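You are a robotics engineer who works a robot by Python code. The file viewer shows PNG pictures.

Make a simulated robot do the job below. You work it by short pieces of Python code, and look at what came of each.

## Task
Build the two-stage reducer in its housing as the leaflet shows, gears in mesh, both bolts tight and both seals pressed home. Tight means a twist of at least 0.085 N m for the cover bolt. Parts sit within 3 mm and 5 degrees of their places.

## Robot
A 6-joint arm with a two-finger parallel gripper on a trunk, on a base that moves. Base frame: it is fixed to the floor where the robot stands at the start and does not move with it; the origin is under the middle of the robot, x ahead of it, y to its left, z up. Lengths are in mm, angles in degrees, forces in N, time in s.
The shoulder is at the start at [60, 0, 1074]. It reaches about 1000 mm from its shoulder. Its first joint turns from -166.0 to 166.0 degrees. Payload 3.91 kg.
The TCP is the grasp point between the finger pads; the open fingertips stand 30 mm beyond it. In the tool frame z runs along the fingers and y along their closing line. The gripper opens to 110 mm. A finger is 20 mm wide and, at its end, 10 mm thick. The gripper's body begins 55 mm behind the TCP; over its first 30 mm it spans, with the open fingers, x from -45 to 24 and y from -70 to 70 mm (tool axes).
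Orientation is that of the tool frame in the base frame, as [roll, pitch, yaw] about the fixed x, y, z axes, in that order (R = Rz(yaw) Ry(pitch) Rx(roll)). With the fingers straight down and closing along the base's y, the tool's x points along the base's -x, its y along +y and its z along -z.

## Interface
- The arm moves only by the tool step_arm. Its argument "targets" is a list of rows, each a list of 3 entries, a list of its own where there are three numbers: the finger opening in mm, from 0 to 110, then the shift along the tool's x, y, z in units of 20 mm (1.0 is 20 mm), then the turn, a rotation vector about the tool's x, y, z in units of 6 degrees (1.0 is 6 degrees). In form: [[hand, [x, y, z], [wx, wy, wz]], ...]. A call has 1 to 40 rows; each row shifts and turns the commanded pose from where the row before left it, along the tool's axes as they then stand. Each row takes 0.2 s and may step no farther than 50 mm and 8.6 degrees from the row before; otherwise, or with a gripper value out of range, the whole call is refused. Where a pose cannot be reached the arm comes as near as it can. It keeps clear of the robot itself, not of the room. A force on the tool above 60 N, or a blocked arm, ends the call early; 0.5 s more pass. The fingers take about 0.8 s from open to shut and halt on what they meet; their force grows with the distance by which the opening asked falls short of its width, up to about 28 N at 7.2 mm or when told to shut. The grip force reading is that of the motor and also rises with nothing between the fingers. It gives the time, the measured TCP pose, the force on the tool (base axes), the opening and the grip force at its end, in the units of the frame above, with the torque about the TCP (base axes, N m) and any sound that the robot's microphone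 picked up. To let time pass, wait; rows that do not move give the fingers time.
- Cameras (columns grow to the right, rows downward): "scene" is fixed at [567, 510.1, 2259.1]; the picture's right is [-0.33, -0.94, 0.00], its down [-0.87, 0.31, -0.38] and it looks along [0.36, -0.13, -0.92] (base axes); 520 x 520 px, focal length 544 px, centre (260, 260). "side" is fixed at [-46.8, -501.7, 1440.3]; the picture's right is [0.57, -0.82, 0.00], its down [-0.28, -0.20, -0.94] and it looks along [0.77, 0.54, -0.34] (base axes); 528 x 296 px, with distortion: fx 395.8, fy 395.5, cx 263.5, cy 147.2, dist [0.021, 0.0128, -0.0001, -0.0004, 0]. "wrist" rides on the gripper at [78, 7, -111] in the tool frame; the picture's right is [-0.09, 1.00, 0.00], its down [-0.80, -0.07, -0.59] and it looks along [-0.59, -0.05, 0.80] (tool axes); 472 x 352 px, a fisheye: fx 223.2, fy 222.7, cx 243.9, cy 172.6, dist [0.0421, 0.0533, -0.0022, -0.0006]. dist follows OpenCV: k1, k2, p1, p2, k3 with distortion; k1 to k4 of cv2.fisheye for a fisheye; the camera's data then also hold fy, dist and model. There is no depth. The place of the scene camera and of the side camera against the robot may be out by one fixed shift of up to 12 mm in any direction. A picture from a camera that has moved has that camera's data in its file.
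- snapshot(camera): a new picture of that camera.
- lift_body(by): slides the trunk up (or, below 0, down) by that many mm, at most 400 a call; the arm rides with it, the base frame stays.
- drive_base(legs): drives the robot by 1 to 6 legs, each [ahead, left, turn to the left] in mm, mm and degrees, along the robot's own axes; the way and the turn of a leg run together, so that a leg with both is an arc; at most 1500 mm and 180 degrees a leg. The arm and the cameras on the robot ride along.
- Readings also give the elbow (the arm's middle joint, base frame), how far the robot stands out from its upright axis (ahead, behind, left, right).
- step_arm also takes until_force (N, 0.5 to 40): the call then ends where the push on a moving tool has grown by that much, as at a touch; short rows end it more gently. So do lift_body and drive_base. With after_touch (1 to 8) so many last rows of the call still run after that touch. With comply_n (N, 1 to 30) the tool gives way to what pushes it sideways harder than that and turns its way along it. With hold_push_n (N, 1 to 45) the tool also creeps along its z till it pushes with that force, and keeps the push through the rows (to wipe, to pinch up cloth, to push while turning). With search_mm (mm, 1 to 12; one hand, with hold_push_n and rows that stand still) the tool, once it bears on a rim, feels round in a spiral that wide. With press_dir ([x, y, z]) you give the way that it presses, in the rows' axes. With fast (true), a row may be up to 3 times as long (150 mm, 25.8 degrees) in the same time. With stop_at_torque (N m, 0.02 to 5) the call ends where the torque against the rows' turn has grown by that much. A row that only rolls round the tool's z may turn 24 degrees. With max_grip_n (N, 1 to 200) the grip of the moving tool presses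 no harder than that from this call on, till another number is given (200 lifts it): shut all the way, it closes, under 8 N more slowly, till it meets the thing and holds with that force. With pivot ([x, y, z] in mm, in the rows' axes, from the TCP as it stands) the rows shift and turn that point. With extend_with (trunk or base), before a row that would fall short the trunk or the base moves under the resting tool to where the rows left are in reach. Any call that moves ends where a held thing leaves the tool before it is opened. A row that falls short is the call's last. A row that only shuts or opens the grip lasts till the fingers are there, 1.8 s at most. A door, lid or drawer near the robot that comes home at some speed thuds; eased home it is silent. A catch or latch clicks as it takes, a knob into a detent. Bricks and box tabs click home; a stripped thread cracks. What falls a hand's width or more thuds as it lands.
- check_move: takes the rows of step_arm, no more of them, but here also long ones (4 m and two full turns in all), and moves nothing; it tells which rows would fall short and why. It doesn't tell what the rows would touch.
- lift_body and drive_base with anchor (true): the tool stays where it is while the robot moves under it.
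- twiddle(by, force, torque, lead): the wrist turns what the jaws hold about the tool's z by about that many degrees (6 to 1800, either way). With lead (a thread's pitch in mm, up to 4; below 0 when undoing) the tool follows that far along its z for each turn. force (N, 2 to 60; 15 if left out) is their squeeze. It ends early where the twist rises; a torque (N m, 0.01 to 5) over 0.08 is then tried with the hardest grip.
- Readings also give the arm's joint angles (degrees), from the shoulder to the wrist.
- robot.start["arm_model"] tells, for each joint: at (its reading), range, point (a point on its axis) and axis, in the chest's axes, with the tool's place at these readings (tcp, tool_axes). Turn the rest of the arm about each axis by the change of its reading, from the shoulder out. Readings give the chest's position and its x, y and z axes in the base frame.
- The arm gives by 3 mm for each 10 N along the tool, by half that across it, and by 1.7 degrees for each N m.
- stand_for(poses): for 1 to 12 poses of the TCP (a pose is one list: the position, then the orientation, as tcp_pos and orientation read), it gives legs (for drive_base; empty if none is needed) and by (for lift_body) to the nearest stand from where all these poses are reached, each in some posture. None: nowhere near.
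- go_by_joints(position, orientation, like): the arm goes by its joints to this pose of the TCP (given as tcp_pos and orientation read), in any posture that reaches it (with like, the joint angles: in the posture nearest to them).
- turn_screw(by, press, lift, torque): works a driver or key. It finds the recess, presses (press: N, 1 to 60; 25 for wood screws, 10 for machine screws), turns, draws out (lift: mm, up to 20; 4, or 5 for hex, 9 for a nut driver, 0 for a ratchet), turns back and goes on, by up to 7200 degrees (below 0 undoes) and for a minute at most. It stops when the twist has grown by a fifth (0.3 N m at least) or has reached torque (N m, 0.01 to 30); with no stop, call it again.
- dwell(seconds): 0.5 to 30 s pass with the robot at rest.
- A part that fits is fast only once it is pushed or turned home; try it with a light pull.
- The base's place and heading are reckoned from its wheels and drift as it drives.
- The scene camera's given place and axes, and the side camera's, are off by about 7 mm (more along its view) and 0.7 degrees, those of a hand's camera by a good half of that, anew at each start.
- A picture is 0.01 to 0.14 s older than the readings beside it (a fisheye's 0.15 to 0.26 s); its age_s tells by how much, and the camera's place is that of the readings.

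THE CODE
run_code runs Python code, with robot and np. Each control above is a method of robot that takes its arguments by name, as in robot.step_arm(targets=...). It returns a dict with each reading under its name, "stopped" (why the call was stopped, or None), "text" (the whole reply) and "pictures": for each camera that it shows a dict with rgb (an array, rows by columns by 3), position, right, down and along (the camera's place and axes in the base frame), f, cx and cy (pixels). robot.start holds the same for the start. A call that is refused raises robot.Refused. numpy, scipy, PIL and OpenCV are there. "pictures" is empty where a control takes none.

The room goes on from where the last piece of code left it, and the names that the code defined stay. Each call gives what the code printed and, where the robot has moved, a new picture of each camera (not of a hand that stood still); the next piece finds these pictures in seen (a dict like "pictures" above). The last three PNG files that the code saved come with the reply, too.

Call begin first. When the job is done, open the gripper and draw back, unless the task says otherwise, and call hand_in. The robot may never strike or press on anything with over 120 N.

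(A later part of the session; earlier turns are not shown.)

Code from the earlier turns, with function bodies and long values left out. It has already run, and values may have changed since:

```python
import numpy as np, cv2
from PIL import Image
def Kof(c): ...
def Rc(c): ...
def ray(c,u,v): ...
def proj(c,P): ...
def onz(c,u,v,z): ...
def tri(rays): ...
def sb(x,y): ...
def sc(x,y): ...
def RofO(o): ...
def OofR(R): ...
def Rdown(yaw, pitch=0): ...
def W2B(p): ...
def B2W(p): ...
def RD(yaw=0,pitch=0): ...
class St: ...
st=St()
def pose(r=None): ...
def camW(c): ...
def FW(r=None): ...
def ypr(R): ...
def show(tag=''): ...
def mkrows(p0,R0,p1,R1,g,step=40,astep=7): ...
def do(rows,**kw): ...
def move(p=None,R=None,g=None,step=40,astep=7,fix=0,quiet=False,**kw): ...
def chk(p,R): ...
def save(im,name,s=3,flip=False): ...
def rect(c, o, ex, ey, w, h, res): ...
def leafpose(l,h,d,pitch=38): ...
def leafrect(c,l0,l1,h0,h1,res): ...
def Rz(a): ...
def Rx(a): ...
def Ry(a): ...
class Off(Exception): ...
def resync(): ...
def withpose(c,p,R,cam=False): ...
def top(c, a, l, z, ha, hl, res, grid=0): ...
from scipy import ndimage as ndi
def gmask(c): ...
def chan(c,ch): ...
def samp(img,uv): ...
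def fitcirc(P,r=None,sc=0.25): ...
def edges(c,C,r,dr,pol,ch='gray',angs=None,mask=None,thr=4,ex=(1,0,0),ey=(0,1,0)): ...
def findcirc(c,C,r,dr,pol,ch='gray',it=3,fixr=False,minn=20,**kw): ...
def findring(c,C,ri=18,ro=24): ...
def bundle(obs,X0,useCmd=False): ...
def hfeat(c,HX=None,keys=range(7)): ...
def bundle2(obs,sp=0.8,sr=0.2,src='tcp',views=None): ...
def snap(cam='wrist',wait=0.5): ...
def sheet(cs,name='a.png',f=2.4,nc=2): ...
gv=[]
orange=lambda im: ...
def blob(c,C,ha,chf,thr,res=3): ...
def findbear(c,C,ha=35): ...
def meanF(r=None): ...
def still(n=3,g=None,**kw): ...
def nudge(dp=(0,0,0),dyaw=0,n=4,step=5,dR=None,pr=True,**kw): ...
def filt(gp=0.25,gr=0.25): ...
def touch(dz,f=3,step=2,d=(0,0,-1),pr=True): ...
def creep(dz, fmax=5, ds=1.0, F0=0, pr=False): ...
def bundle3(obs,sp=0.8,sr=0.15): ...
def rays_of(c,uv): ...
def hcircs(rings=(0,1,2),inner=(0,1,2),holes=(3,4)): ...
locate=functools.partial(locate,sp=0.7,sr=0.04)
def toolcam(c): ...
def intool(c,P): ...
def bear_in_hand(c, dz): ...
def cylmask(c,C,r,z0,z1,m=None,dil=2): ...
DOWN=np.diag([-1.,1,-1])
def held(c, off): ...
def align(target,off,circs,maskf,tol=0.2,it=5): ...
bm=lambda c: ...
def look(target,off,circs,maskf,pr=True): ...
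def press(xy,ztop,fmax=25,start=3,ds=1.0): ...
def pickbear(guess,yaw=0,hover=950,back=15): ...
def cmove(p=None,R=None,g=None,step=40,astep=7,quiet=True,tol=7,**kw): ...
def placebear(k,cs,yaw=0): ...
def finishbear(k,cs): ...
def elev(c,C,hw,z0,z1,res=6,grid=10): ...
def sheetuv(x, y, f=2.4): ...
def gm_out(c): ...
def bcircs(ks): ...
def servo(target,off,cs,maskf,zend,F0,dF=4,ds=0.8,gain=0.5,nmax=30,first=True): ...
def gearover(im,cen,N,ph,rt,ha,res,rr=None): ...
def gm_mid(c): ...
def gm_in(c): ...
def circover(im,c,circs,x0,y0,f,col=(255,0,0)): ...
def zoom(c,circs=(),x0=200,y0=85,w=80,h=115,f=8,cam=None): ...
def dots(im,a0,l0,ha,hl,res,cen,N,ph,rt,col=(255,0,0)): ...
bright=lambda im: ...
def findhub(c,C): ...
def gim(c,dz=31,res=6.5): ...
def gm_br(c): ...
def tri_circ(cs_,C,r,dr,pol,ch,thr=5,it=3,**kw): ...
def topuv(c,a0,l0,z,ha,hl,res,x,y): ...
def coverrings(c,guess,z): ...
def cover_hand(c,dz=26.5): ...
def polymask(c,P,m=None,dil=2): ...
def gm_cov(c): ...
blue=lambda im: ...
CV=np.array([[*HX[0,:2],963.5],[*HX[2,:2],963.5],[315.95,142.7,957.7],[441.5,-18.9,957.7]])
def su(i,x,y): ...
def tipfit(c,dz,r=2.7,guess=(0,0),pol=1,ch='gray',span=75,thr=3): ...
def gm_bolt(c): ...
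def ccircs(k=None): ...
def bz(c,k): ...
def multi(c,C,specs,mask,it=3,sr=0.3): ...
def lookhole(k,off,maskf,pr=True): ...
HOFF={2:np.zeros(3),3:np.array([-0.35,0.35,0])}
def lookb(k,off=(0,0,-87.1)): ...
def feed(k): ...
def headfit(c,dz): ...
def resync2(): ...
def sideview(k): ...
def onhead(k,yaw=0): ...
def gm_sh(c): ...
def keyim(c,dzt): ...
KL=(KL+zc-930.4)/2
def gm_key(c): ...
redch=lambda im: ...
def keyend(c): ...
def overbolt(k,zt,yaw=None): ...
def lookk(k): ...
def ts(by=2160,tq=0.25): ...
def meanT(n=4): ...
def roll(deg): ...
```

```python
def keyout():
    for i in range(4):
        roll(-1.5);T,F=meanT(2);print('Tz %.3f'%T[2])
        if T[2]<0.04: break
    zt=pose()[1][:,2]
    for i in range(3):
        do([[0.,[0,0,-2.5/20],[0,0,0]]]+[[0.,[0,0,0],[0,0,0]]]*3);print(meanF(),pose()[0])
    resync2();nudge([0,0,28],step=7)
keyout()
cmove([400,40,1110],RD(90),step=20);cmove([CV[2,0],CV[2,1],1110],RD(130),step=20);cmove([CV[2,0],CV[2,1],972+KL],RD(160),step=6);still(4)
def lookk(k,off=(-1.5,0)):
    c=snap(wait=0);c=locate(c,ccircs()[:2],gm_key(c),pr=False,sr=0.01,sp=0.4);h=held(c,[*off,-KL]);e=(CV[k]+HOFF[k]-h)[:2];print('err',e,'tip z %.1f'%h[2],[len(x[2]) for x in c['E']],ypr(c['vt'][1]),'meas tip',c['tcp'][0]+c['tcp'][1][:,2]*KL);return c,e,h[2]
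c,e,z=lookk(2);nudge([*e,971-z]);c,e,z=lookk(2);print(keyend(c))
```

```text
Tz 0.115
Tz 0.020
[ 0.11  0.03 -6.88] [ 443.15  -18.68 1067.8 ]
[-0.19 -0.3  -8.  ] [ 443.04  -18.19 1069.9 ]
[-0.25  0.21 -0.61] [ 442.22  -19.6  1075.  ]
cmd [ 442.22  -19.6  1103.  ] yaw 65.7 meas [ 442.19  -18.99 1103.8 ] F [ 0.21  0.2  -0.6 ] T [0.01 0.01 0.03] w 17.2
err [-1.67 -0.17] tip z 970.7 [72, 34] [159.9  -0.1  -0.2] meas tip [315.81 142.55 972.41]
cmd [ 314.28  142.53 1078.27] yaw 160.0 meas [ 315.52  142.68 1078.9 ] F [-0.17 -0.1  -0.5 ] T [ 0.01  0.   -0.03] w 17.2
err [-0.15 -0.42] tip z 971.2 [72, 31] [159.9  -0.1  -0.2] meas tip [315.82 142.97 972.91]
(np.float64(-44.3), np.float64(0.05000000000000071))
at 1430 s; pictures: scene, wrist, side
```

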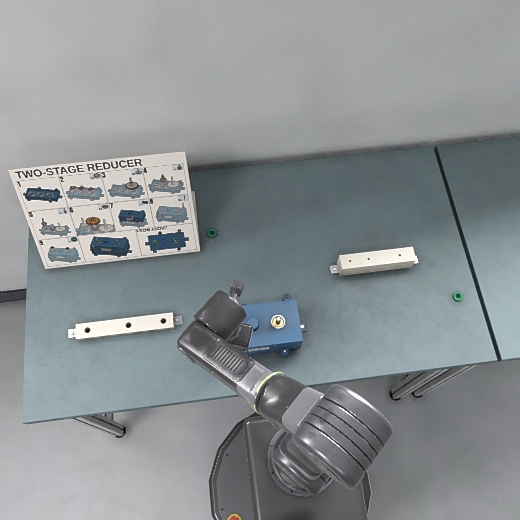

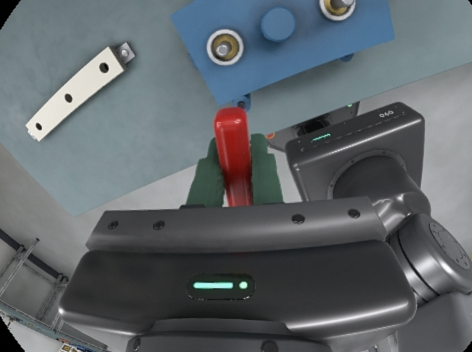

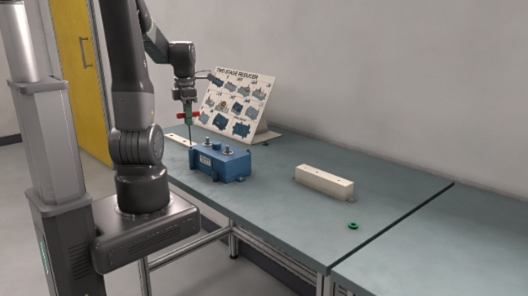

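```python
ts()
```

```text
p [ 317.76  142.76 1067.5 ] ypr [21.4  0.8 -0.2] F [ 0.81 -0.44  0.4 ] T [-0.05 -0.01 -0.03] w 17.2 gf 27.6 stop the twist has grown turned: 36.0 | stopped: the twist has grown
1452.6 tip [319.27 142.96 961.52] [-42.9, 7.4, 0.0, 114.9, -0.6, 57.1, 21.3]
(np.float64(-44.0), np.float64(0.1999999999999993))
at 1453 s; pictures: scene, wrist, side
```

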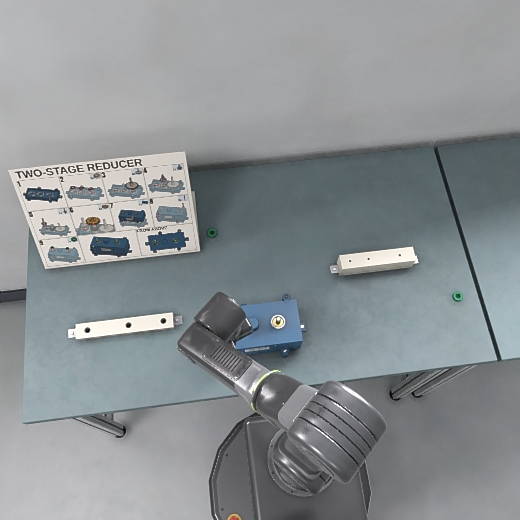

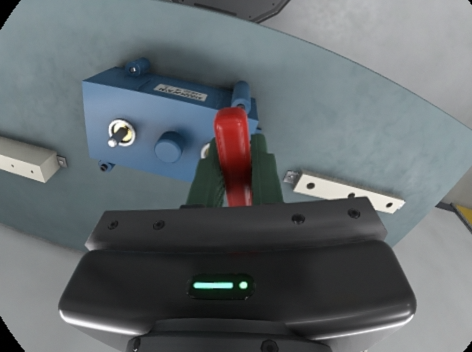

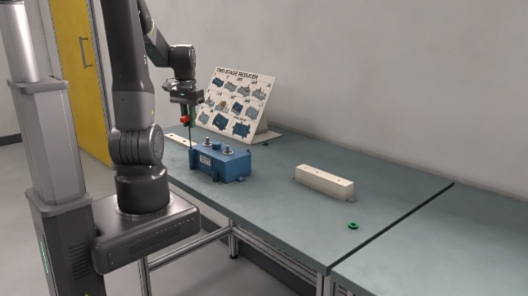

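```python
print(meanT())
for i in range(14):
    roll(2.5);T,F=meanT(4);print('yaw %.1f'%ypr(pose()[1])[0],'Tz %.3f'%T[2],T,F,pose()[0],st.r['stopped'],keyend(snap(wait=0)))
    if T[2]>0.215: break
```

```text
(array([-0.06,  0.01,  0.  ]), array([ 0.11, -0.5 ,  0.53]))
yaw 19.3 Tz 0.120 [-0.15  0.11  0.12] [-0.44 -1.13  0.74] [ 318.23  142.46 1067.5 ] None (np.float64(-43.8), np.float64(0.1999999999999993))
yaw 16.9 Tz 0.138 [-0.06  0.04  0.14] [-0.45 -1.31  0.74] [ 318.31  142.58 1067.5 ] None (np.float64(-44.1), np.float64(0.1999999999999993))
yaw 14.5 Tz 0.133 [-0.05  0.04  0.13] [ 0.57 -1.06  0.66] [ 317.94  142.39 1067.5 ] None (np.float64(-44.0), np.float64(0.09999999999999964))
yaw 11.8 Tz 0.138 [-0.03  0.03  0.14] [ 0.52 -0.09  0.7 ] [ 315.89  141.02 1067.7 ] None (np.float64(-44.0), np.float64(0.15000000000000036))
yaw 9.4 Tz 0.195 [-0.03  0.03  0.2 ] [ 0.47 -0.73  0.65] [ 316.02  141.36 1067.7 ] None (np.float64(-44.1), np.float64(0.09999999999999964))
yaw 7.2 Tz 0.173 [-0.05  0.04  0.17] [ 0.41 -1.16  0.69] [ 316.19  141.5  1067.7 ] None (np.float64(-44.1), np.float64(0.09999999999999964))
yaw 4.2 Tz 0.152 [-0.07  0.04  0.15] [ 0.33 -0.01  0.95] [ 316.18  141.09 1067.7 ] None (np.float64(-44.1), np.float64(0.1999999999999993))
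yaw 2.1 Tz 0.205 [-0.02  0.05  0.2 ] [ 0.48 -1.07  0.71] [ 316.26  141.21 1067.7 ] None (np.float64(-44.1), np.float64(0.09999999999999964))
yaw -0.7 Tz 0.205 [-0.22  0.05  0.2 ] [ 0.14 -1.27  0.77] [ 316.28  141.11 1067.7 ] None (np.float64(-44.2), np.float64(0.1999999999999993))
yaw -2.9 Tz 0.185 [-0.11  0.06  0.18] [ 0.05 -1.84  0.64] [ 316.28  141.11 1067.7 ] None (np.float64(-44.1), np.float64(0.15000000000000036))
yaw -5.6 Tz 0.255 [-0.14  0.07  0.26] [ 0.38 -2.53  0.78] [ 315.75  141.2  1067.7 ] None (np.float64(-44.1), np.float64(0.09999999999999964))
at 1485 s; pictures: scene, wrist, side
```

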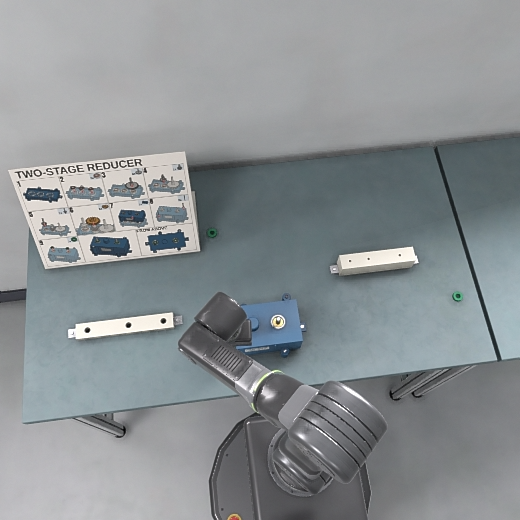

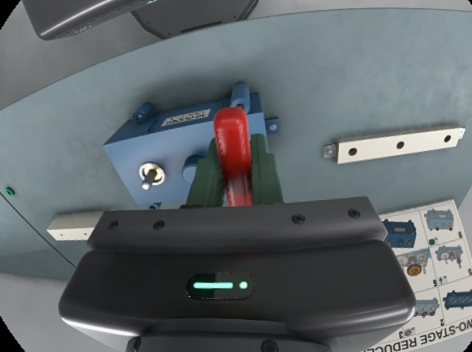

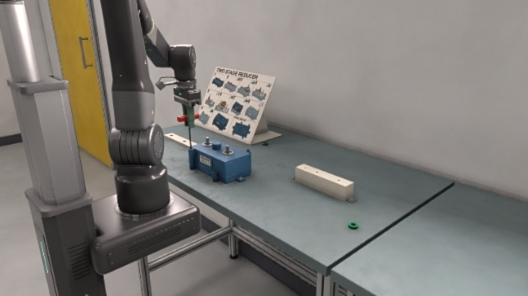

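```python
c=snap(wait=0);c['cmd']=pose()
cc=locate(c,ccircs()[:2],gm_key(c),sr=0.01,sp=0.4)
for p,R in (c['tcp'],cc['vt']):
    print(DOWN@R.T@(np.r_[(CV[2]+HOFF[2])[:2],p[2]-KL]-p),ypr(R))
keyout();print(keyend(snap(wait=0)))
```

```text
locate: d [0.52 1.53 0.11 0.   0.   0.  ] n [55] med 0.20 vis-cmd [0.52 1.53 0.11]
[  -1.59    0.95 -105.98] [-5.6  0.9  0.2]
[  -1.96   -0.63 -105.97] [-5.6  0.9  0.2]
Tz 0.100
Tz 0.020
[-0.1  -0.79 -8.46] [ 318.07  142.73 1067.5 ]
[ -0.56  -1.22 -13.03] [ 317.86  142.28 1068.7 ]
[-0.45  0.32 -0.49] [ 317.78  143.59 1075.3 ]
cmd [ 317.78  143.59 1103.3 ] yaw -3.0 meas [ 316.37  142.56 1102.  ] F [ 0.17 -0.39 -0.11] T [-0.    0.01 -0.02] w 17.1
(np.float64(-44.2), np.float64(0.15000000000000036))
at 1492 s; pictures: scene, wrist, side
```

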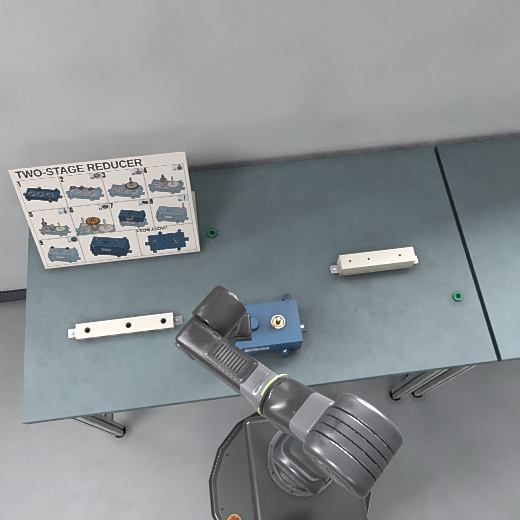

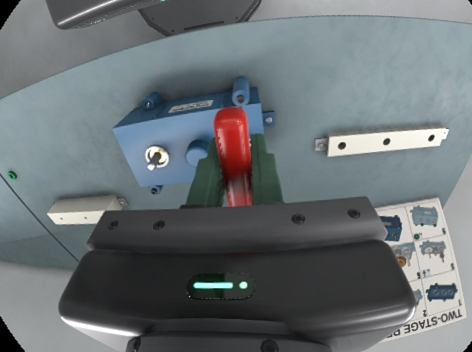

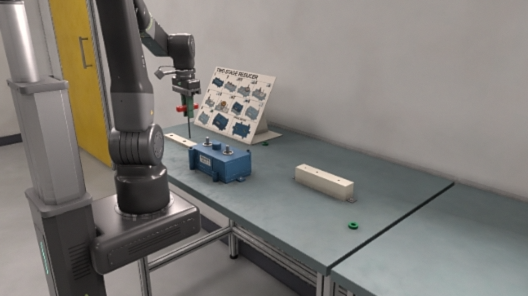

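```python
RKv=Rz(90)@RD(0,1.05);ktip=np.array([-1.9,-0.2,-106.])
cmove([330,120,1115],step=15);cmove([450,-120,1115],RD(45),step=25);cmove([525,-325,1075],RKv,step=25);cmove([525,-325,1055],step=8);still(4)
def blockedges(c):
    res=8;a0,l0=525,-350;ha,hl=30,28
    im=top(c,a0,l0,930.4,ha,hl,res).astype(float).mean(2)
    def sub(g):
        k=g.argmax();return k+0.5*(g[k-1]-g[k+1])/(g[k-1]-2*g[k]+g[k+1])
    cols=slice(int((l0+hl+352)*res),int((l0+hl+361)*res));pr=ndi.gaussian_filter1d(im[:,cols].mean(1),3,order=1)
    far=a0+ha-(sub(pr[:20*res])+.5)/res;near=a0+ha-(sub(-pr[40*res:])+40*res+.5)/res
    pr=ndi.gaussian_filter1d(im[15*res:45*res].mean(0),3,order=1);k0=int((l0+hl+358)*res);end=l0+hl-(sub(-pr[k0:k0+12*res])+k0+.5)/res
    return np.array([(far+near)/2,end]),far-near
c=snap(wait=0);be,w=blockedges(c);f=findcirc(c,[525.2,-339.3,930.4],3.4,2.8,1,'gray',thr=8,minn=15);print(be,w,f)
KH=f[0][:2]-be;print(KH)
Image.fromarray(top(c,525,-350,930.4,30,35,10,10)).save('a.png')
```

```text
[ 525.28 -358.32] 40.34299165721893 (array([ 525.27, -339.07,  930.4 ]), np.float64(3.293275185158654), np.float64(0.09919825083146527), 72)
[-0.01 19.25]
at 1501 s; pictures: scene, wrist, side, a.png
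```

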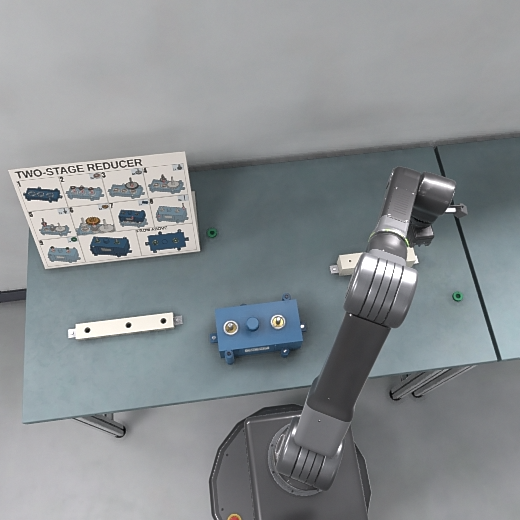

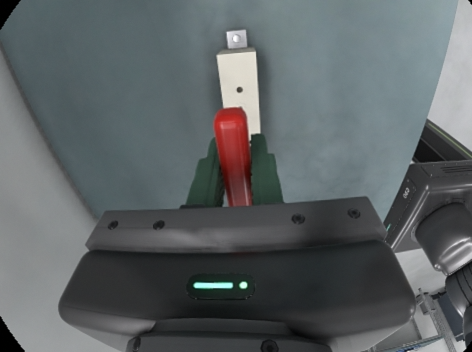

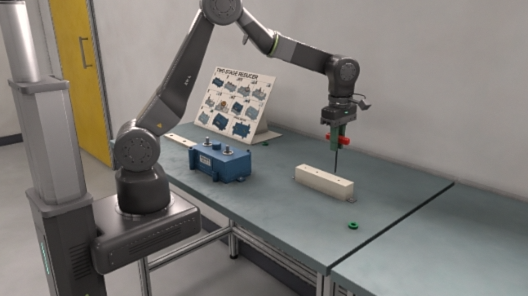

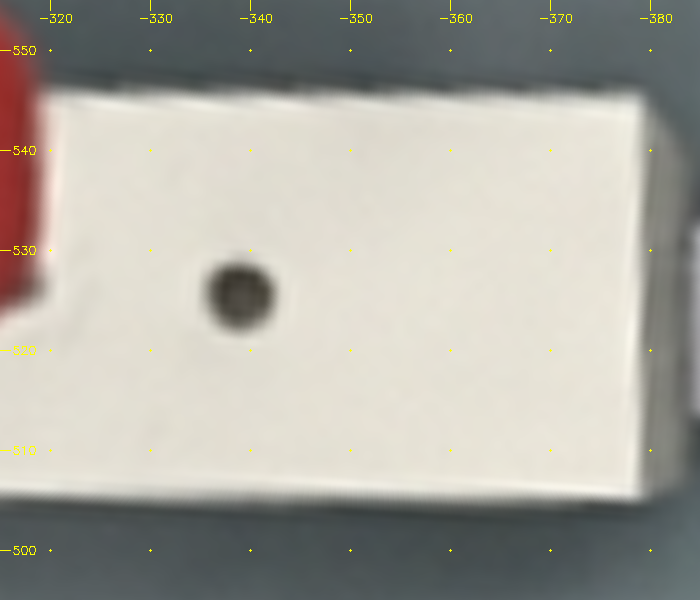

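```python
def blockedges(c):
    res=8;a0,l0=525,-365;ha,hl=30,25
    im=top(c,a0,l0,930.4,ha,hl,res).astype(float).mean(2)
    def sub(g):
        k=g.argmax();return k+0.5*(g[k-1]-g[k+1])/(g[k-1]-2*g[k]+g[k+1])
    cols=slice(int((l0+hl+350)*res),int((l0+hl+372)*res));pr=ndi.gaussian_filter1d(im[:,cols].mean(1),3,order=1)
    far=a0+ha-(sub(pr[:20*res])+.5)/res;near=a0+ha-(sub(-pr[40*res:])+40*res+.5)/res
    pr=ndi.gaussian_filter1d(im[15*res:45*res].mean(0),3,order=1);k0=int((l0+hl+375)*res);end=l0+hl-(sub(-pr[k0:k0+7*res])+k0+.5)/res
    return np.array([(far+near)/2,end]),far-near
be,w=blockedges(c);KH=f[0][:2]-be;print(be,KH)
def lookblk():
    c=snap(wait=0);be,w=blockedges(c);h=held(c,ktip);e=be+KH-h[:2];print('err',e,'z %.1f'%h[2],'w %.1f'%w);return c,e,h[2]
cmove([525.3,-339.1,1044],step=5);still(4);c,e,z=lookblk();nudge([*e,-1],pr=False);c,e,z=lookblk()
for i in range(16):
    F=nudge([*(e*0.4),-0.8],pr=False);print('F',F,end=' ');c,e,z=lookblk()
    if F[2]>1.5 or z<926: break
```

```text
[ 525.32 -379.11] [-0.05 40.04]
err [-0.36 -0.97] z 938.5 w 40.4
err [-0.37 -0.03] z 937.7 w 40.4
F [-0.03  0.09 -0.21] err [-0.68  0.46] z 935.2 w 40.0
F [-0.04 -0.12 -0.18] err [-0.65  0.45] z 935.2 w 40.1
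F [-0.15 -0.31 -0.42] err [0.07 0.45] z 935.8 w 40.4
F [-0.14  0.03 -0.24] err [-0.35 -0.7 ] z 934.6 w 40.4
F [-0.15  0.05 -0.34] err [-0.38  0.18] z 934.3 w 40.4
F [-0.2  -0.   -0.12] err [ 0.52 -0.01] z 933.3 w 40.4
F [-0.19  0.1  -0.53] err [ 0.3  -0.29] z 931.4 w 40.3
F [-0.41 -0.03 -0.39] err [ 0.16 -0.41] z 930.3 w 40.3
F [-0.19  0.1  -0.56] err [ 0.13 -0.38] z 930.3 w 40.3
F [-0.01  0.08 -0.65] err [0.12 0.53] z 929.1 w 40.4
F [-0.03  0.19 -0.5 ] err [0.03 0.7 ] z 929.3 w 40.6
F [ 0.34  0.07 -0.53] err [-0.04  0.74] z 928.9 w 40.7
F [ 0.18 -0.07 -0.23] err [-0.47 -0.74] z 926.8 w 40.3
F [ 0.23  0.05 -0.39] err [0.44 0.14] z 927.3 w 40.5
F [-0.12 -0.14 -0.32] err [0.41 0.23] z 926.6 w 40.8
F [ 0.21 -0.38 -0.31] err [ 0.16 -0.22] z 923.7 w 40.4
at 1522 s; pictures: scene, wrist, side
```

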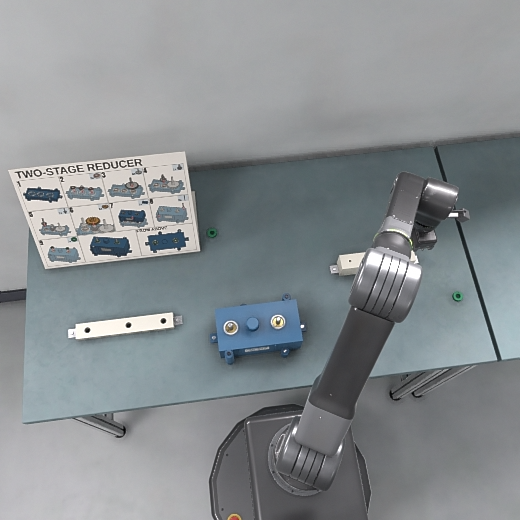

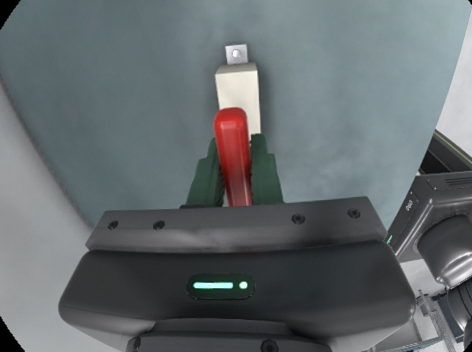

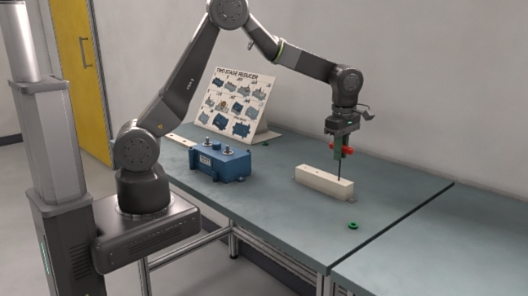

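```python
F=meanF()
while st.cp[2]>993:
    F=nudge([*np.clip(F[:2]*0.15,-.4,.4),-min(5,st.cp[2]-992.9)],step=2.5,n=3)
    if F[2]>3: break
if F[2]<3: zc=creep(10,2,0.8,F0=-.4)
nudge([0,0,0.8]);still(5,g=40);show();nudge([0,0,70],step=10)
cmove([480,-150,1070],RD(90));cmove([441,-20,1040],RD(90))
e3=sideview(3);cmove([380,60,1045],RD(0));e4=sideview(2);Image.fromarray(np.hstack([e3,e4])).save('a.png')
```

```text
cmd [ 524.68 -339.59 1025.2 ] yaw 90.0 meas [ 525.39 -339.19 1025.7 ] F [-0.06  0.05 -0.52] T [ 0.03  0.02 -0.01] w 17.5
cmd [ 524.67 -339.58 1020.2 ] yaw 90.0 meas [ 525.15 -339.04 1021.2 ] F [ 0.37 -0.19 -0.48] T [-0.    0.02  0.02] w 17.5
cmd [ 524.72 -339.61 1015.2 ] yaw 90.0 meas [ 523.39 -340.35 1014.1 ] F [-0.32  0.15 -0.4 ] T [ 0.   -0.01  0.01] w 17.5
cmd [ 524.68 -339.59 1010.2 ] yaw 90.0 meas [ 525.35 -339.92 1009.4 ] F [ 0.31  0.02 -0.68] T [ 0.02 -0.01  0.01] w 17.5
cmd [ 524.72 -339.59 1005.2 ] yaw 90.0 meas [ 524.81 -338.4  1004.2 ] F [-0.05 -0.31 -0.48] T [-0.    0.01 -0.02] w 17.5
cmd [ 524.72 -339.63 1000.2 ] yaw 90.0 meas [ 525.27 -340.04 1000.3 ] F [-0.24 -0.27 -0.77] T [-0.01  0.01  0.  ] w 17.5
cmd [ 524.68 -339.67  995.2 ] yaw 90.0 meas [ 524.37 -337.78  994.9 ] F [-0.01  0.24 -0.16] T [0.03 0.03 0.  ] w 17.5
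cmd [ 524.68 -339.64  992.9 ] yaw 90.0 meas [ 525.18 -338.22  992.7 ] F [-0.3  -0.02 -0.39] T [ 0.    0.   -0.02] w 17.5
contact cmd z 986.5 meas [ 524.2  -339.35  985.7 ] F [-0.31 -0.02  2.69]
cmd [ 524.68 -339.64  986.5 ] yaw 90.0 meas [ 524.28 -339.23  985.7 ] F [-0.13  0.03  0.85] T [-0.01 -0.    0.01] w 17.5
 p [ 524.35 -339.11  985.7 ] ypr [90.   1.3 -0.2] F [-0.62  0.48  0.4 ] T [ 0.04 -0.02 -0.03] w 40.2 gf 0.1 stop None mean force: [-0.04, 0.07, -0.11] | joints allow a turn about the tool's z of: [290.0, -50.0]
cmd [ 524.68 -339.64 1056.5 ] yaw 90.0 meas [ 524.87 -338.69 1056.7 ] F [-0.09  0.03  0.31] T [-0.01 -0.01 -0.01] w 40.2
at 1565 s; pictures: scene, wrist, side, a.png
```

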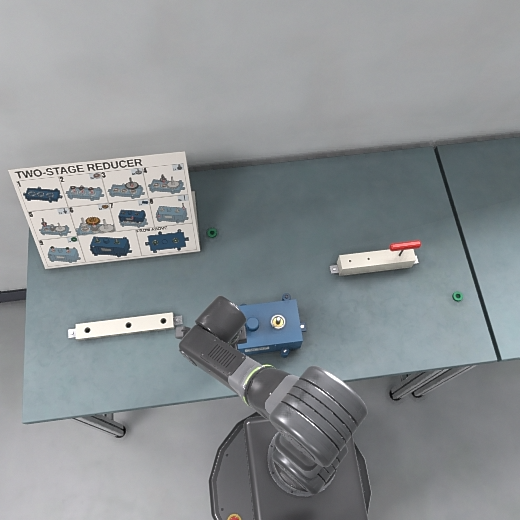

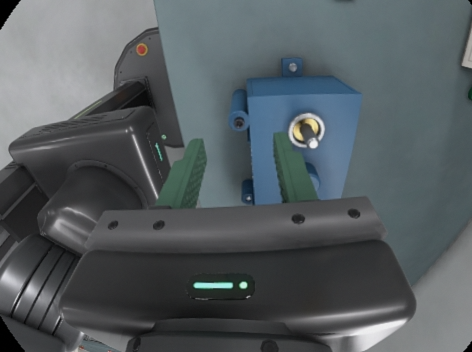

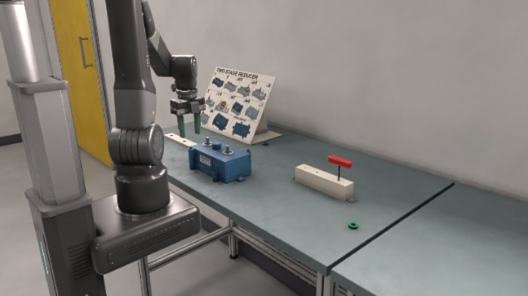

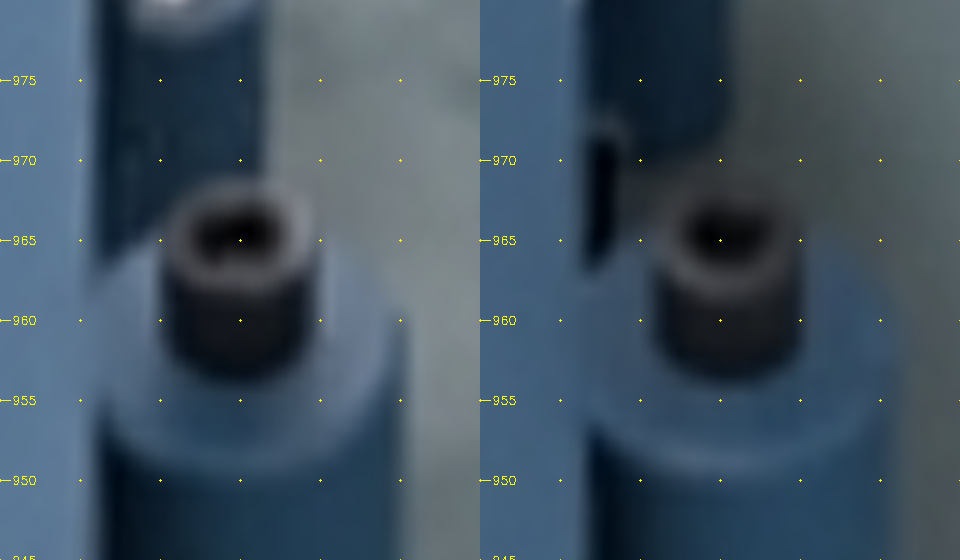

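```python
cmove([380,60,1060],RD(0));cmove([400,-300,1060]);cmove([425,-482,960],g=60)
green=lambda im:im[...,1]-im[...,0]
zv=[snap()];cmove([395,-460,950]);zv.append(snap());cmove([380,-482,945],RD(0,35));zv.append(snap());cmove([430,-500,945],RD(0));zv.append(snap())
sheet(zv)
```

```text
at 1580 s; pictures: scene, wrist, side, a.png
```

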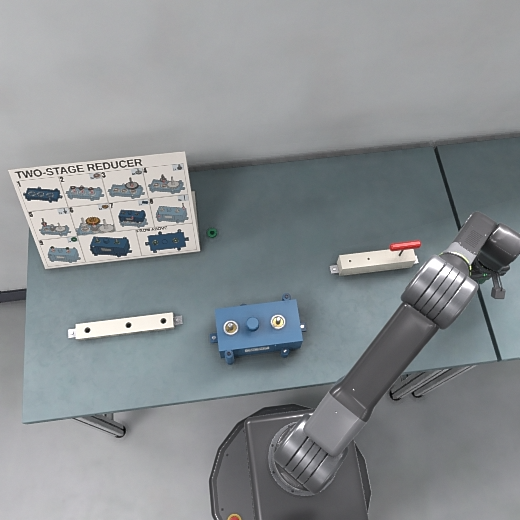

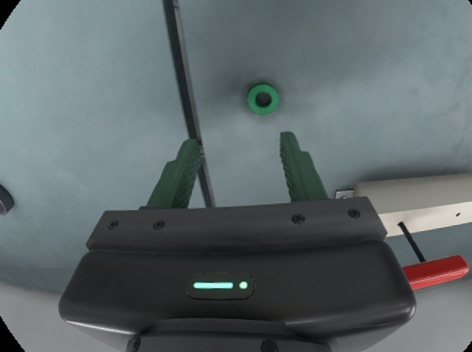

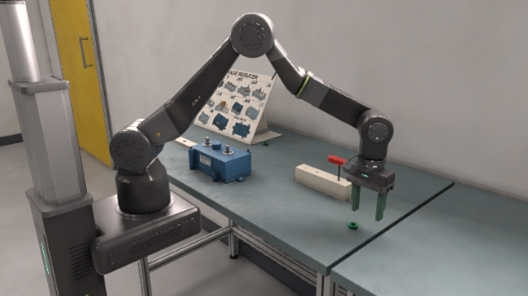

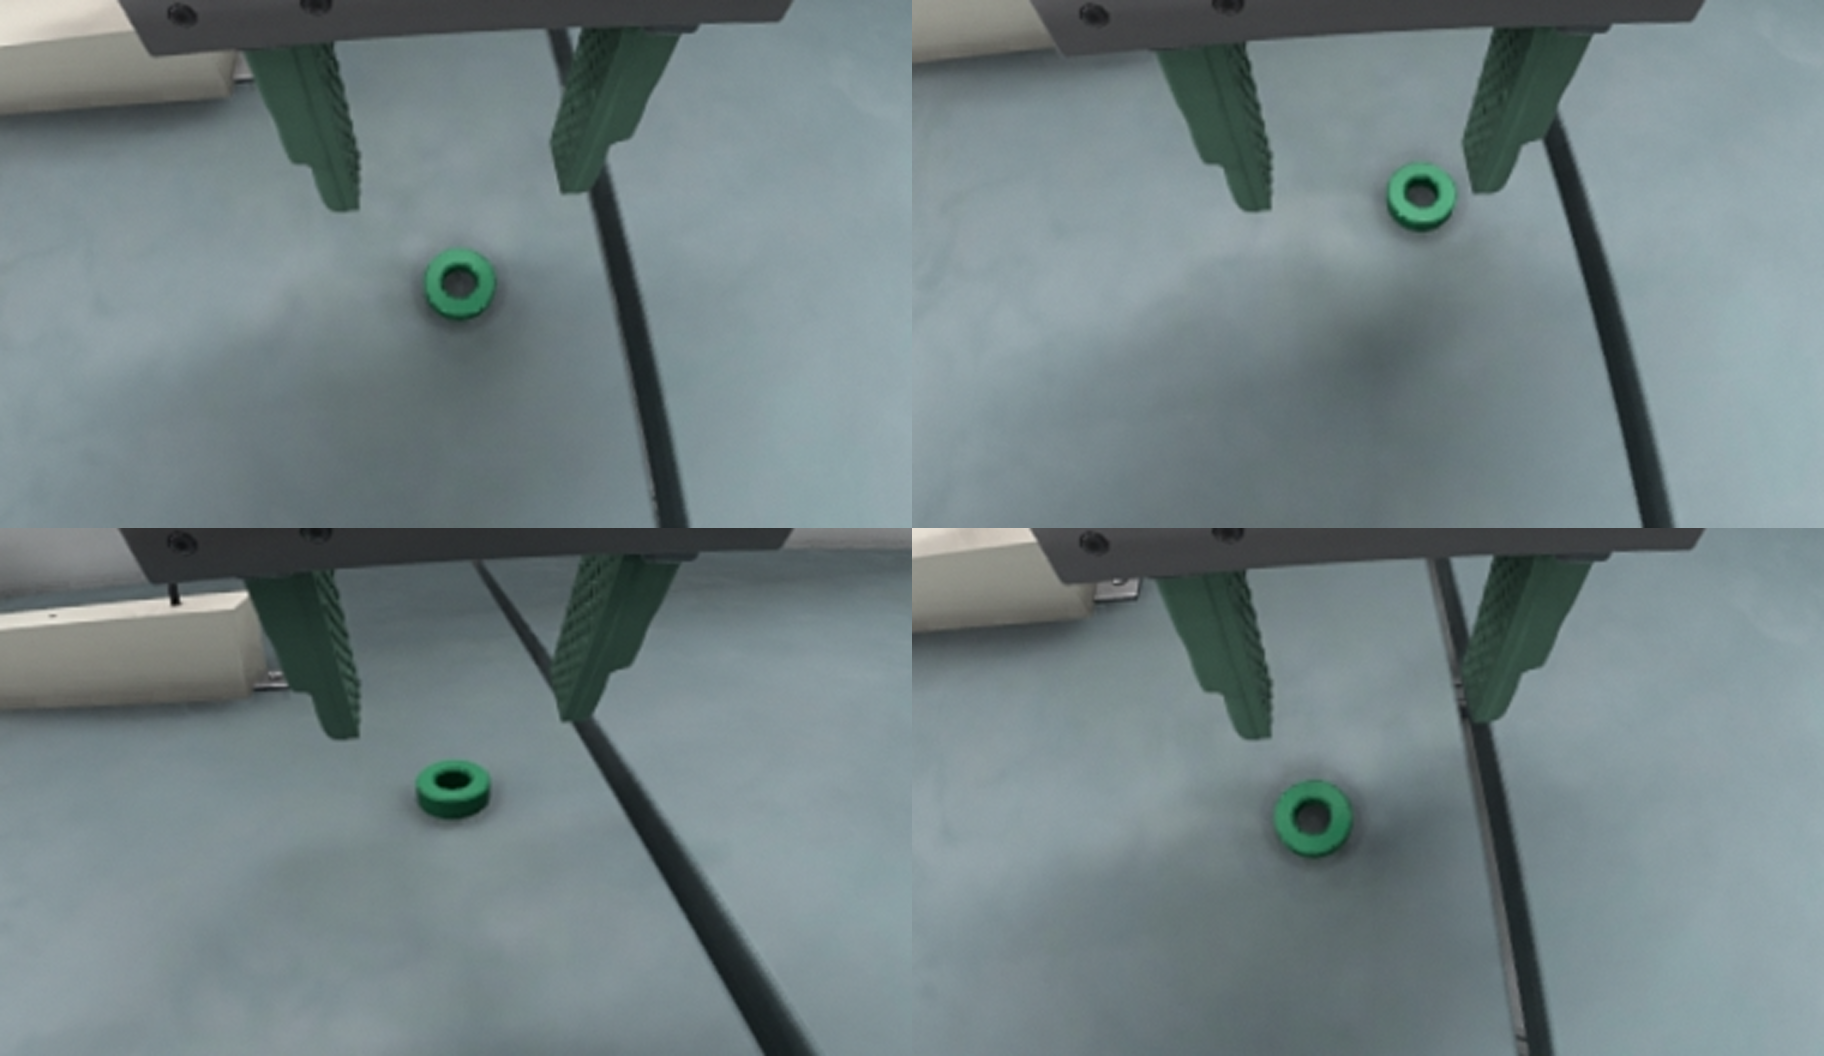

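```python
NOM=np.zeros((352,472),bool);gch=lambda im:im[...,1]
b=blob(zv[3],[408,-482,887],25,green,45);print(b)
r_=tri_circ(zv,b[0],6.3,2.5,1,gch,mask=NOM);print(r_);S2=r_[0]
for c in zv: print(findcirc(c,S2,12.7,2,-1,green,mask=NOM))
a1=elev(zv[2],S2,20,865,905,14,5)
a2=top(zv[3],*S2,20,20,14,5)
Image.fromarray(np.hstack([a1,a2])).save('a.png')
Image.fromarray(top(gv[4],680,160,881,90,70,5,10)).save('b.png')
```

```text
(array([ 404.96, -479.57,  887.  ]), np.float64(12.857252203514635))
(array([ 404.68, -479.43,  889.34]), np.float64(6.520451727139344), array([0.5, 1.1, 0.2, 0.5]), array([6.77, 6.62, 6.18, 6.51]))
(array([ 403.96, -479.61,  889.34]), np.float64(13.038276231284554), np.float64(0.1514584362386291), 72)
(array([ 405.55, -479.45,  889.34]), np.float64(12.874985833324184), np.float64(0.10142611234100674), 72)
(array([ 404.5 , -479.48,  889.34]), np.float64(12.830131631338462), np.float64(0.2075655973498698), 72)
(array([ 404.2 , -479.76,  889.34]), np.float64(12.890840884760332), np.float64(0.10320864183799205), 72)
at 1580 s; pictures: a.png, b.png
```

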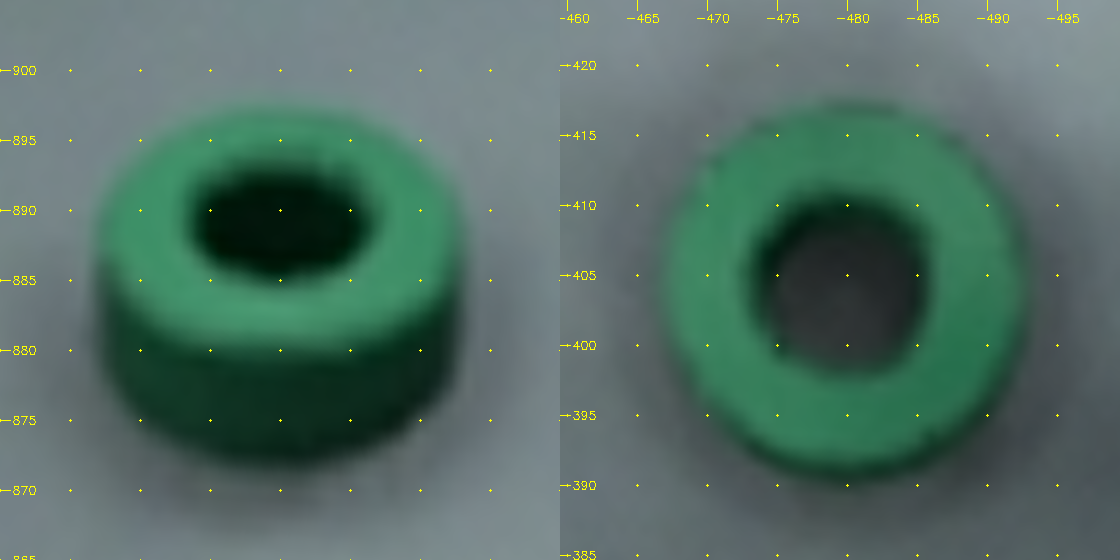

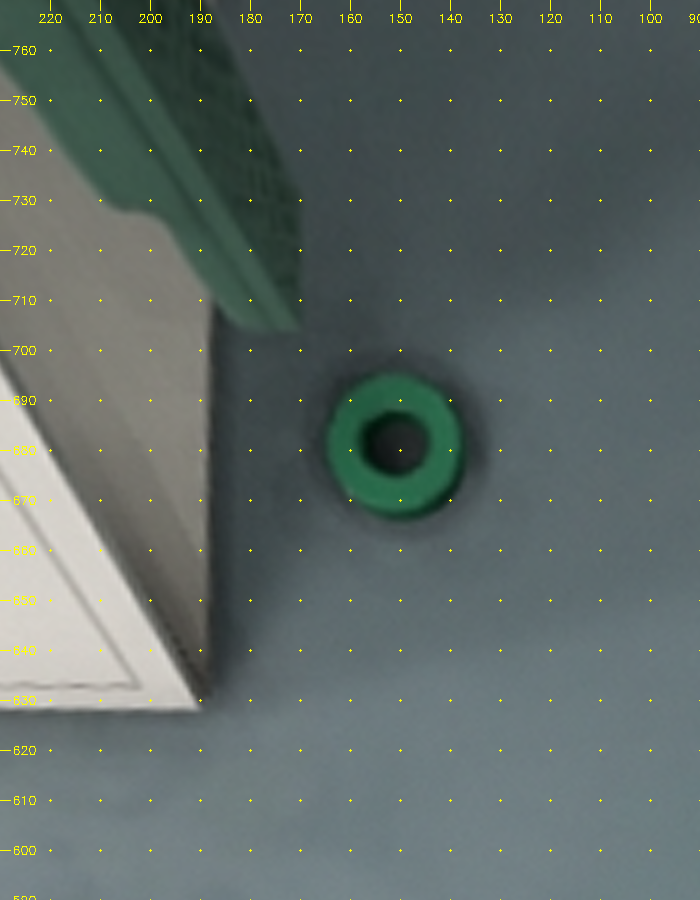

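```python
def seal_hand(c,dz):
    t=toolcam(c);f=findcirc(t,[0,0,-dz],6.5,3,1,gch,mask=NOM,thr=4);
    o=findcirc(t,f[0],12.9,1.8,-1,green,mask=NOM,angs=np.r_[-50:51:5,130:231:5],thr=3)
    return f[0],f[1],f[3],None if o is None else (o[0][:2],round(o[1],2))
def pickseal(xy):
    cmove([*xy,930],RD(0),g=38);cmove([*xy,915],step=5);still(3);c=snap(wait=0);g=seal_hand(c,c['tcp'][0][2]-888.8);print(g)
    if np.hypot(*g[0][:2])>0.8: nudge([*g[0][:2],0],pr=False)
    zc=creep(10,2,0.7);c=snap(wait=0);print('at touch',seal_hand(c,21.3));nudge([0,0,zc+1.3-st.cp[2]])
    still(8,g=0,max_grip_n=13);show();c=snap(wait=0);print(seal_hand(c,22.5));nudge([0,0,6]);c=snap(wait=2);g=seal_hand(c,22.5);print(g);return c,g
c,g=pickseal([404.5,-479.5])
Image.fromarray(top(toolcam(c),0,0,-22.5,25,25,16,5)).save('a.png')
```

```text
(array([ -0.46,   0.18, -26.2 ]), np.float64(7.024758159241976), 72, (array([-1.06,  0.25]), np.float64(13.08)))
contact cmd z 909.5 meas [ 405.17 -479.28  910.2 ] F [0.63 1.48 3.01]
at touch (array([  0.19,  -0.78, -21.3 ]), np.float64(6.480425927210077), 72, (array([-0.1 , -0.47]), np.float64(13.1)))
cmd [ 404.5  -479.5   910.75] yaw 0.0 meas [ 404.97 -479.32  910.4 ] F [-0.02 -0.06  0.12] T [-0.02 -0.02  0.  ] w 38.1
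 p [ 404.77 -481.21  910.8 ] ypr [ 0.1 -0.2 -0.1] F [ 0.28 -0.35  0.5 ] T [-0.01 -0.01 -0.01] w 24.9 gf 13.6 stop None mean force: [0.08, -0.07, 0.06] | joints allow a turn about the tool's z of: [220.0, -120.0]
(array([  1.43,  -0.39, -22.5 ]), np.float64(7.188959387114414), 72, (array([-0.05,  0.25]), np.float64(13.91)))
cmd [ 404.5  -479.5   916.75] yaw 0.0 meas [ 405.33 -479.55  916.7 ] F [-0.18 -0.15  0.28] T [-0.03 -0.02  0.01] w 24.9
(array([  1.5 ,  -0.45, -22.5 ]), np.float64(7.140689838701718), 72, (array([-0.74,  0.09]), np.float64(14.51)))
at 1597 s; pictures: scene, wrist, side, a.png
```

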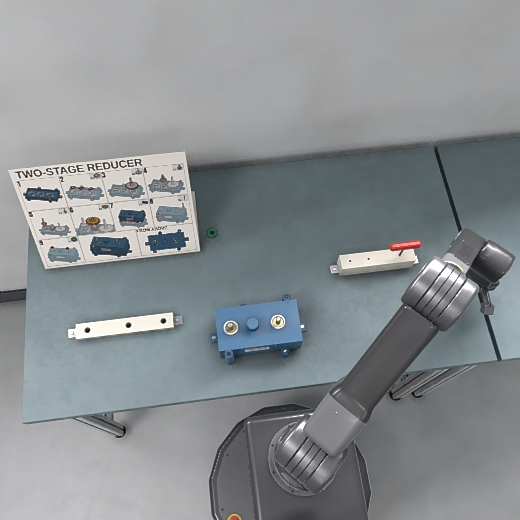

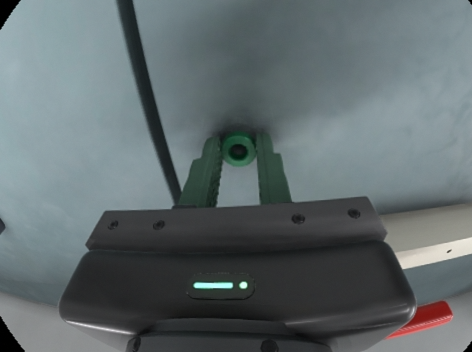

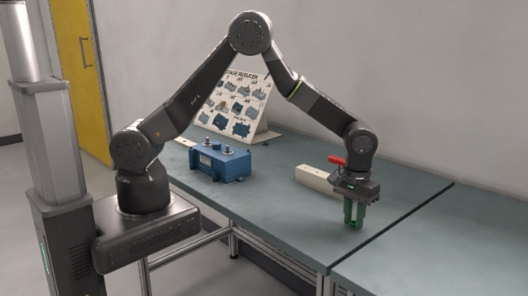

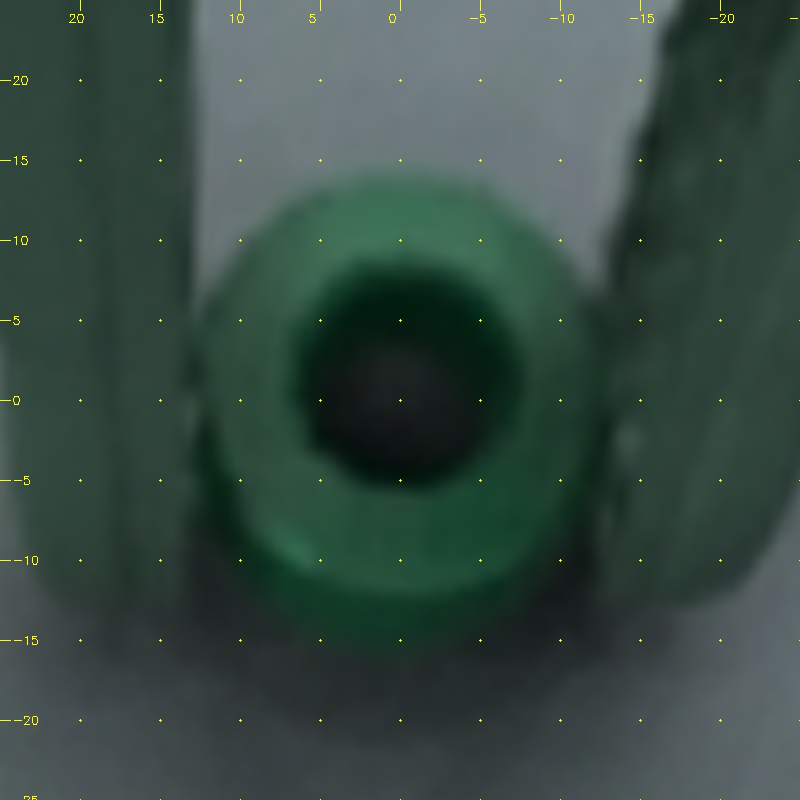

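```python
soff=np.array([0.7,-0.2,-30.3])
cmove([400,-400,925],step=15);cmove([385,-130,925],step=22);c=snap(wait=0);print(seal_hand(c,21.7),st.r['grip_width'])
cmove([385,-120,1032],step=15);cmove([CV[1,0],CV[1,1],1032],step=15);cmove([CV[1,0],CV[1,1],1024],step=4);still(4)
def gm_seal(c): return cylmask(toolcam(c),soff,13.3,-21,-31,gm_sh(c))
def looks(k):
    c=snap(wait=0);c=locate(c,ccircs()[:2],gm_seal(c),pr=False,sr=0.015,sp=0.5);h=held(c,soff);e=(CV[k]-h)[:2];print('err',e,'z %.1f'%h[2],[len(x[2]) for x in c['E']],'dz',np.round(c['vt'][0][2]-c['tcp'][0][2],1));return c,e,h[2]
c,e,z=looks(1);nudge([*e,-0.5],pr=False);c,e,z=looks(1);print(seal_hand(c,21.7))
Image.fromarray(zoom(c,[(CV[1],17.8),(CV[1]+[0,0,23.5],6)],205,95,70,85,11)).save('a.png')
```

```text
(array([  0.33,  -0.15, -21.7 ]), np.float64(7.501058871476493), 68, (array([-1.26, -0.2 ]), np.float64(14.49))) 24.9
err [0.11 0.94] z 992.1 [58, 40] dz -0.9
err [-0.23  0.83] z 992.0 [58, 41] dz -0.7
(array([  0.96,  -0.03, -21.7 ]), np.float64(7.196841502870032), 67, (array([-0.78,  2.06]), np.float64(14.59)))
at 1611 s; pictures: scene, wrist, side, a.png
```

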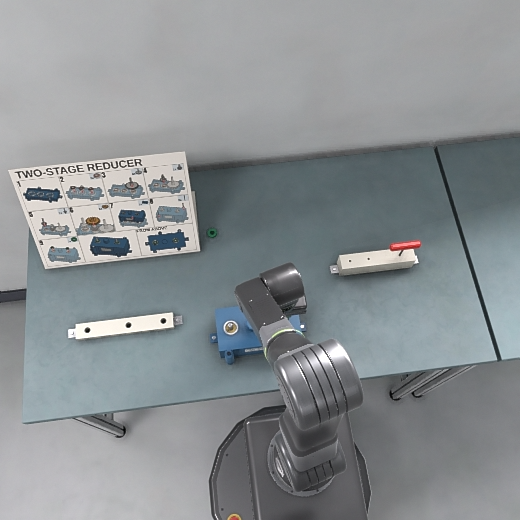

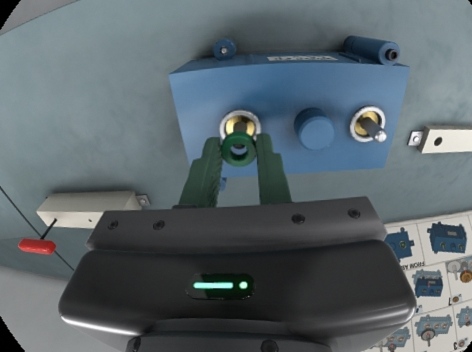

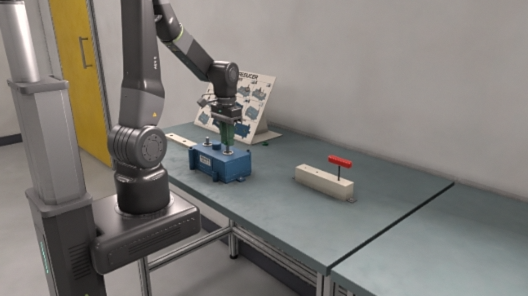

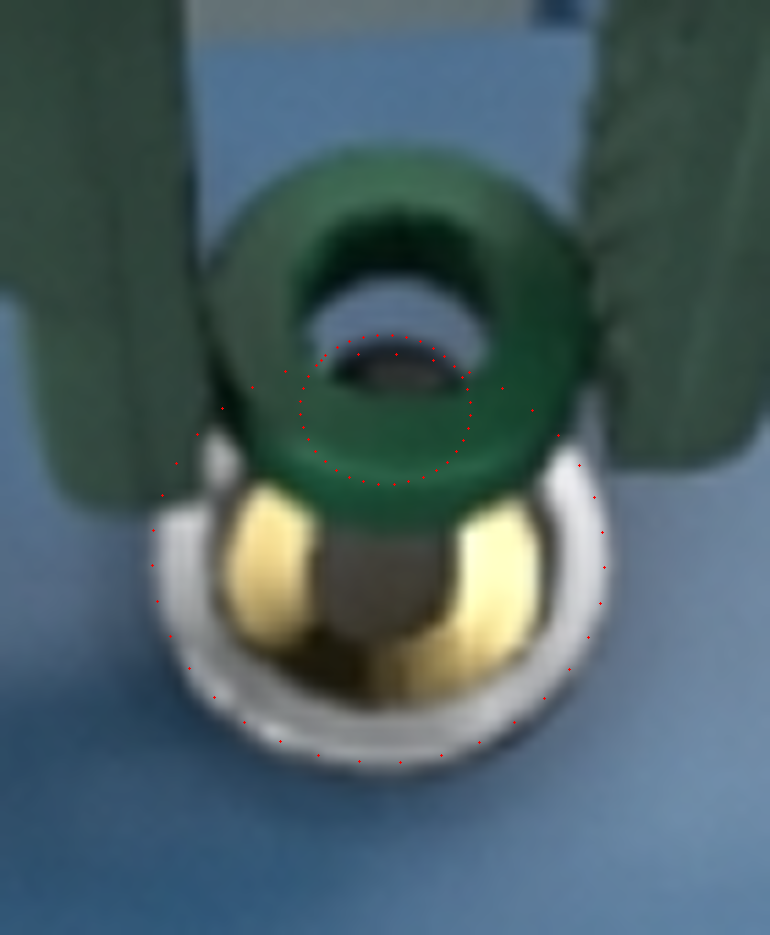

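```python
def sealdown(k,bias):
    c,e,z=looks(k)
    for i in range(14):
        F=nudge([*((e+bias)*0.4),-0.9],pr=False);print('F',F,end=' ');c,e,z=looks(k)
        if F[2]>2: return c,z
        if z<982: break
    while z>968:
        F=nudge([*((e+bias*0.5)*0.3),-min(3,z-966.5)],pr=False);print('F',F,end=' ');c,e,z=looks(k)
        if F[2]>2.5: return c,z
    for i in range(12):
        F=nudge([*(e*0.3),-0.8],pr=False);print('F',F,end=' ');c,e,z=looks(k)
        if F[2]>2.5: break
    return c,z
c,z=sealdown(1,np.array([0,-0.5]))
Image.fromarray(zoom(c,[(CV[1],17.8)],205,105,70,85,11)).save('a.png')
```

```text
err [-0.26  0.82] z 992.0 [58, 41] dz -0.7
F [ 0.22  0.08 -0.12] err [-0.12  0.33] z 991.2 [57, 40] dz -0.5
F [-0.17  0.27  0.19] err [-0.36  0.22] z 990.2 [58, 40] dz 0.4
F [ 0.17  0.11 -0.02] err [-0.24 -0.22] z 989.6 [58, 40] dz -0.5
F [ 0.13 -0.28  0.17] err [-0.63  0.56] z 988.2 [57, 40] dz -0.4
F [0.09 0.07 0.13] err [0.03 0.32] z 988.1 [57, 39] dz -0.2
F [ 0.03 -0.47 -0.15] err [0.69 0.03] z 987.0 [57, 36] dz 0.2
F [ 0.18 -0.05 -0.1 ] err [-0.64  0.52] z 985.8 [58, 38] dz 1.0
F [ 0.76 -0.28  0.05] err [-0.25  0.34] z 985.4 [57, 37] dz 0.8
F [ 1.43 -0.91  1.17] err [-0.29  0.4 ] z 984.4 [57, 36] dz -0.1
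F [1.57 0.66 1.17] err [0.01 0.75] z 983.3 [58, 35] dz -0.3
F [ 2.3  -0.15  0.81] err [0.37 0.48] z 984.1 [58, 36] dz 0.6
F [ 1.81 -0.77  1.04] err [-0.46  0.56] z 981.9 [58, 34] dz 0.1
F [ 1.8  -1.    0.86] err [-0.27  0.39] z 978.6 [58, 32] dz 0.0
F [ 2.22 -1.24  1.13] err [0.46 0.23] z 975.8 [57, 29] dz -0.7
F [ 0.33 -0.37 -0.16] err [0.08 0.11] z 972.0 [58, 27] dz -0.1
F [ 1.07 -1.05  0.4 ] err [0.35 0.16] z 969.7 [58, 22] dz -1.5
F [ 2.04 -3.37  2.12] err [0.19 0.1 ] z 966.8 [58, 22] dz -0.2
F [ 1.76 -1.65  1.46] err [0.14 0.07] z 965.5 [58, 21] dz 0.2
F [ 0.01 -0.58 -0.24] err [-0.46  0.19] z 964.2 [59, 23] dz -0.3
F [ 1.09 -0.85  0.5 ] err [-0.06  0.01] z 964.0 [59, 21] dz -0.3
F [ 1.58 -1.14  1.18] err [0.07 0.14] z 962.9 [58, 21] dz 0.4
F [ 1.69 -1.15  4.02] err [0.12 0.16] z 963.0 [58, 21] dz 0.5
at 1635 s; pictures: scene, wrist, side, a.png
```

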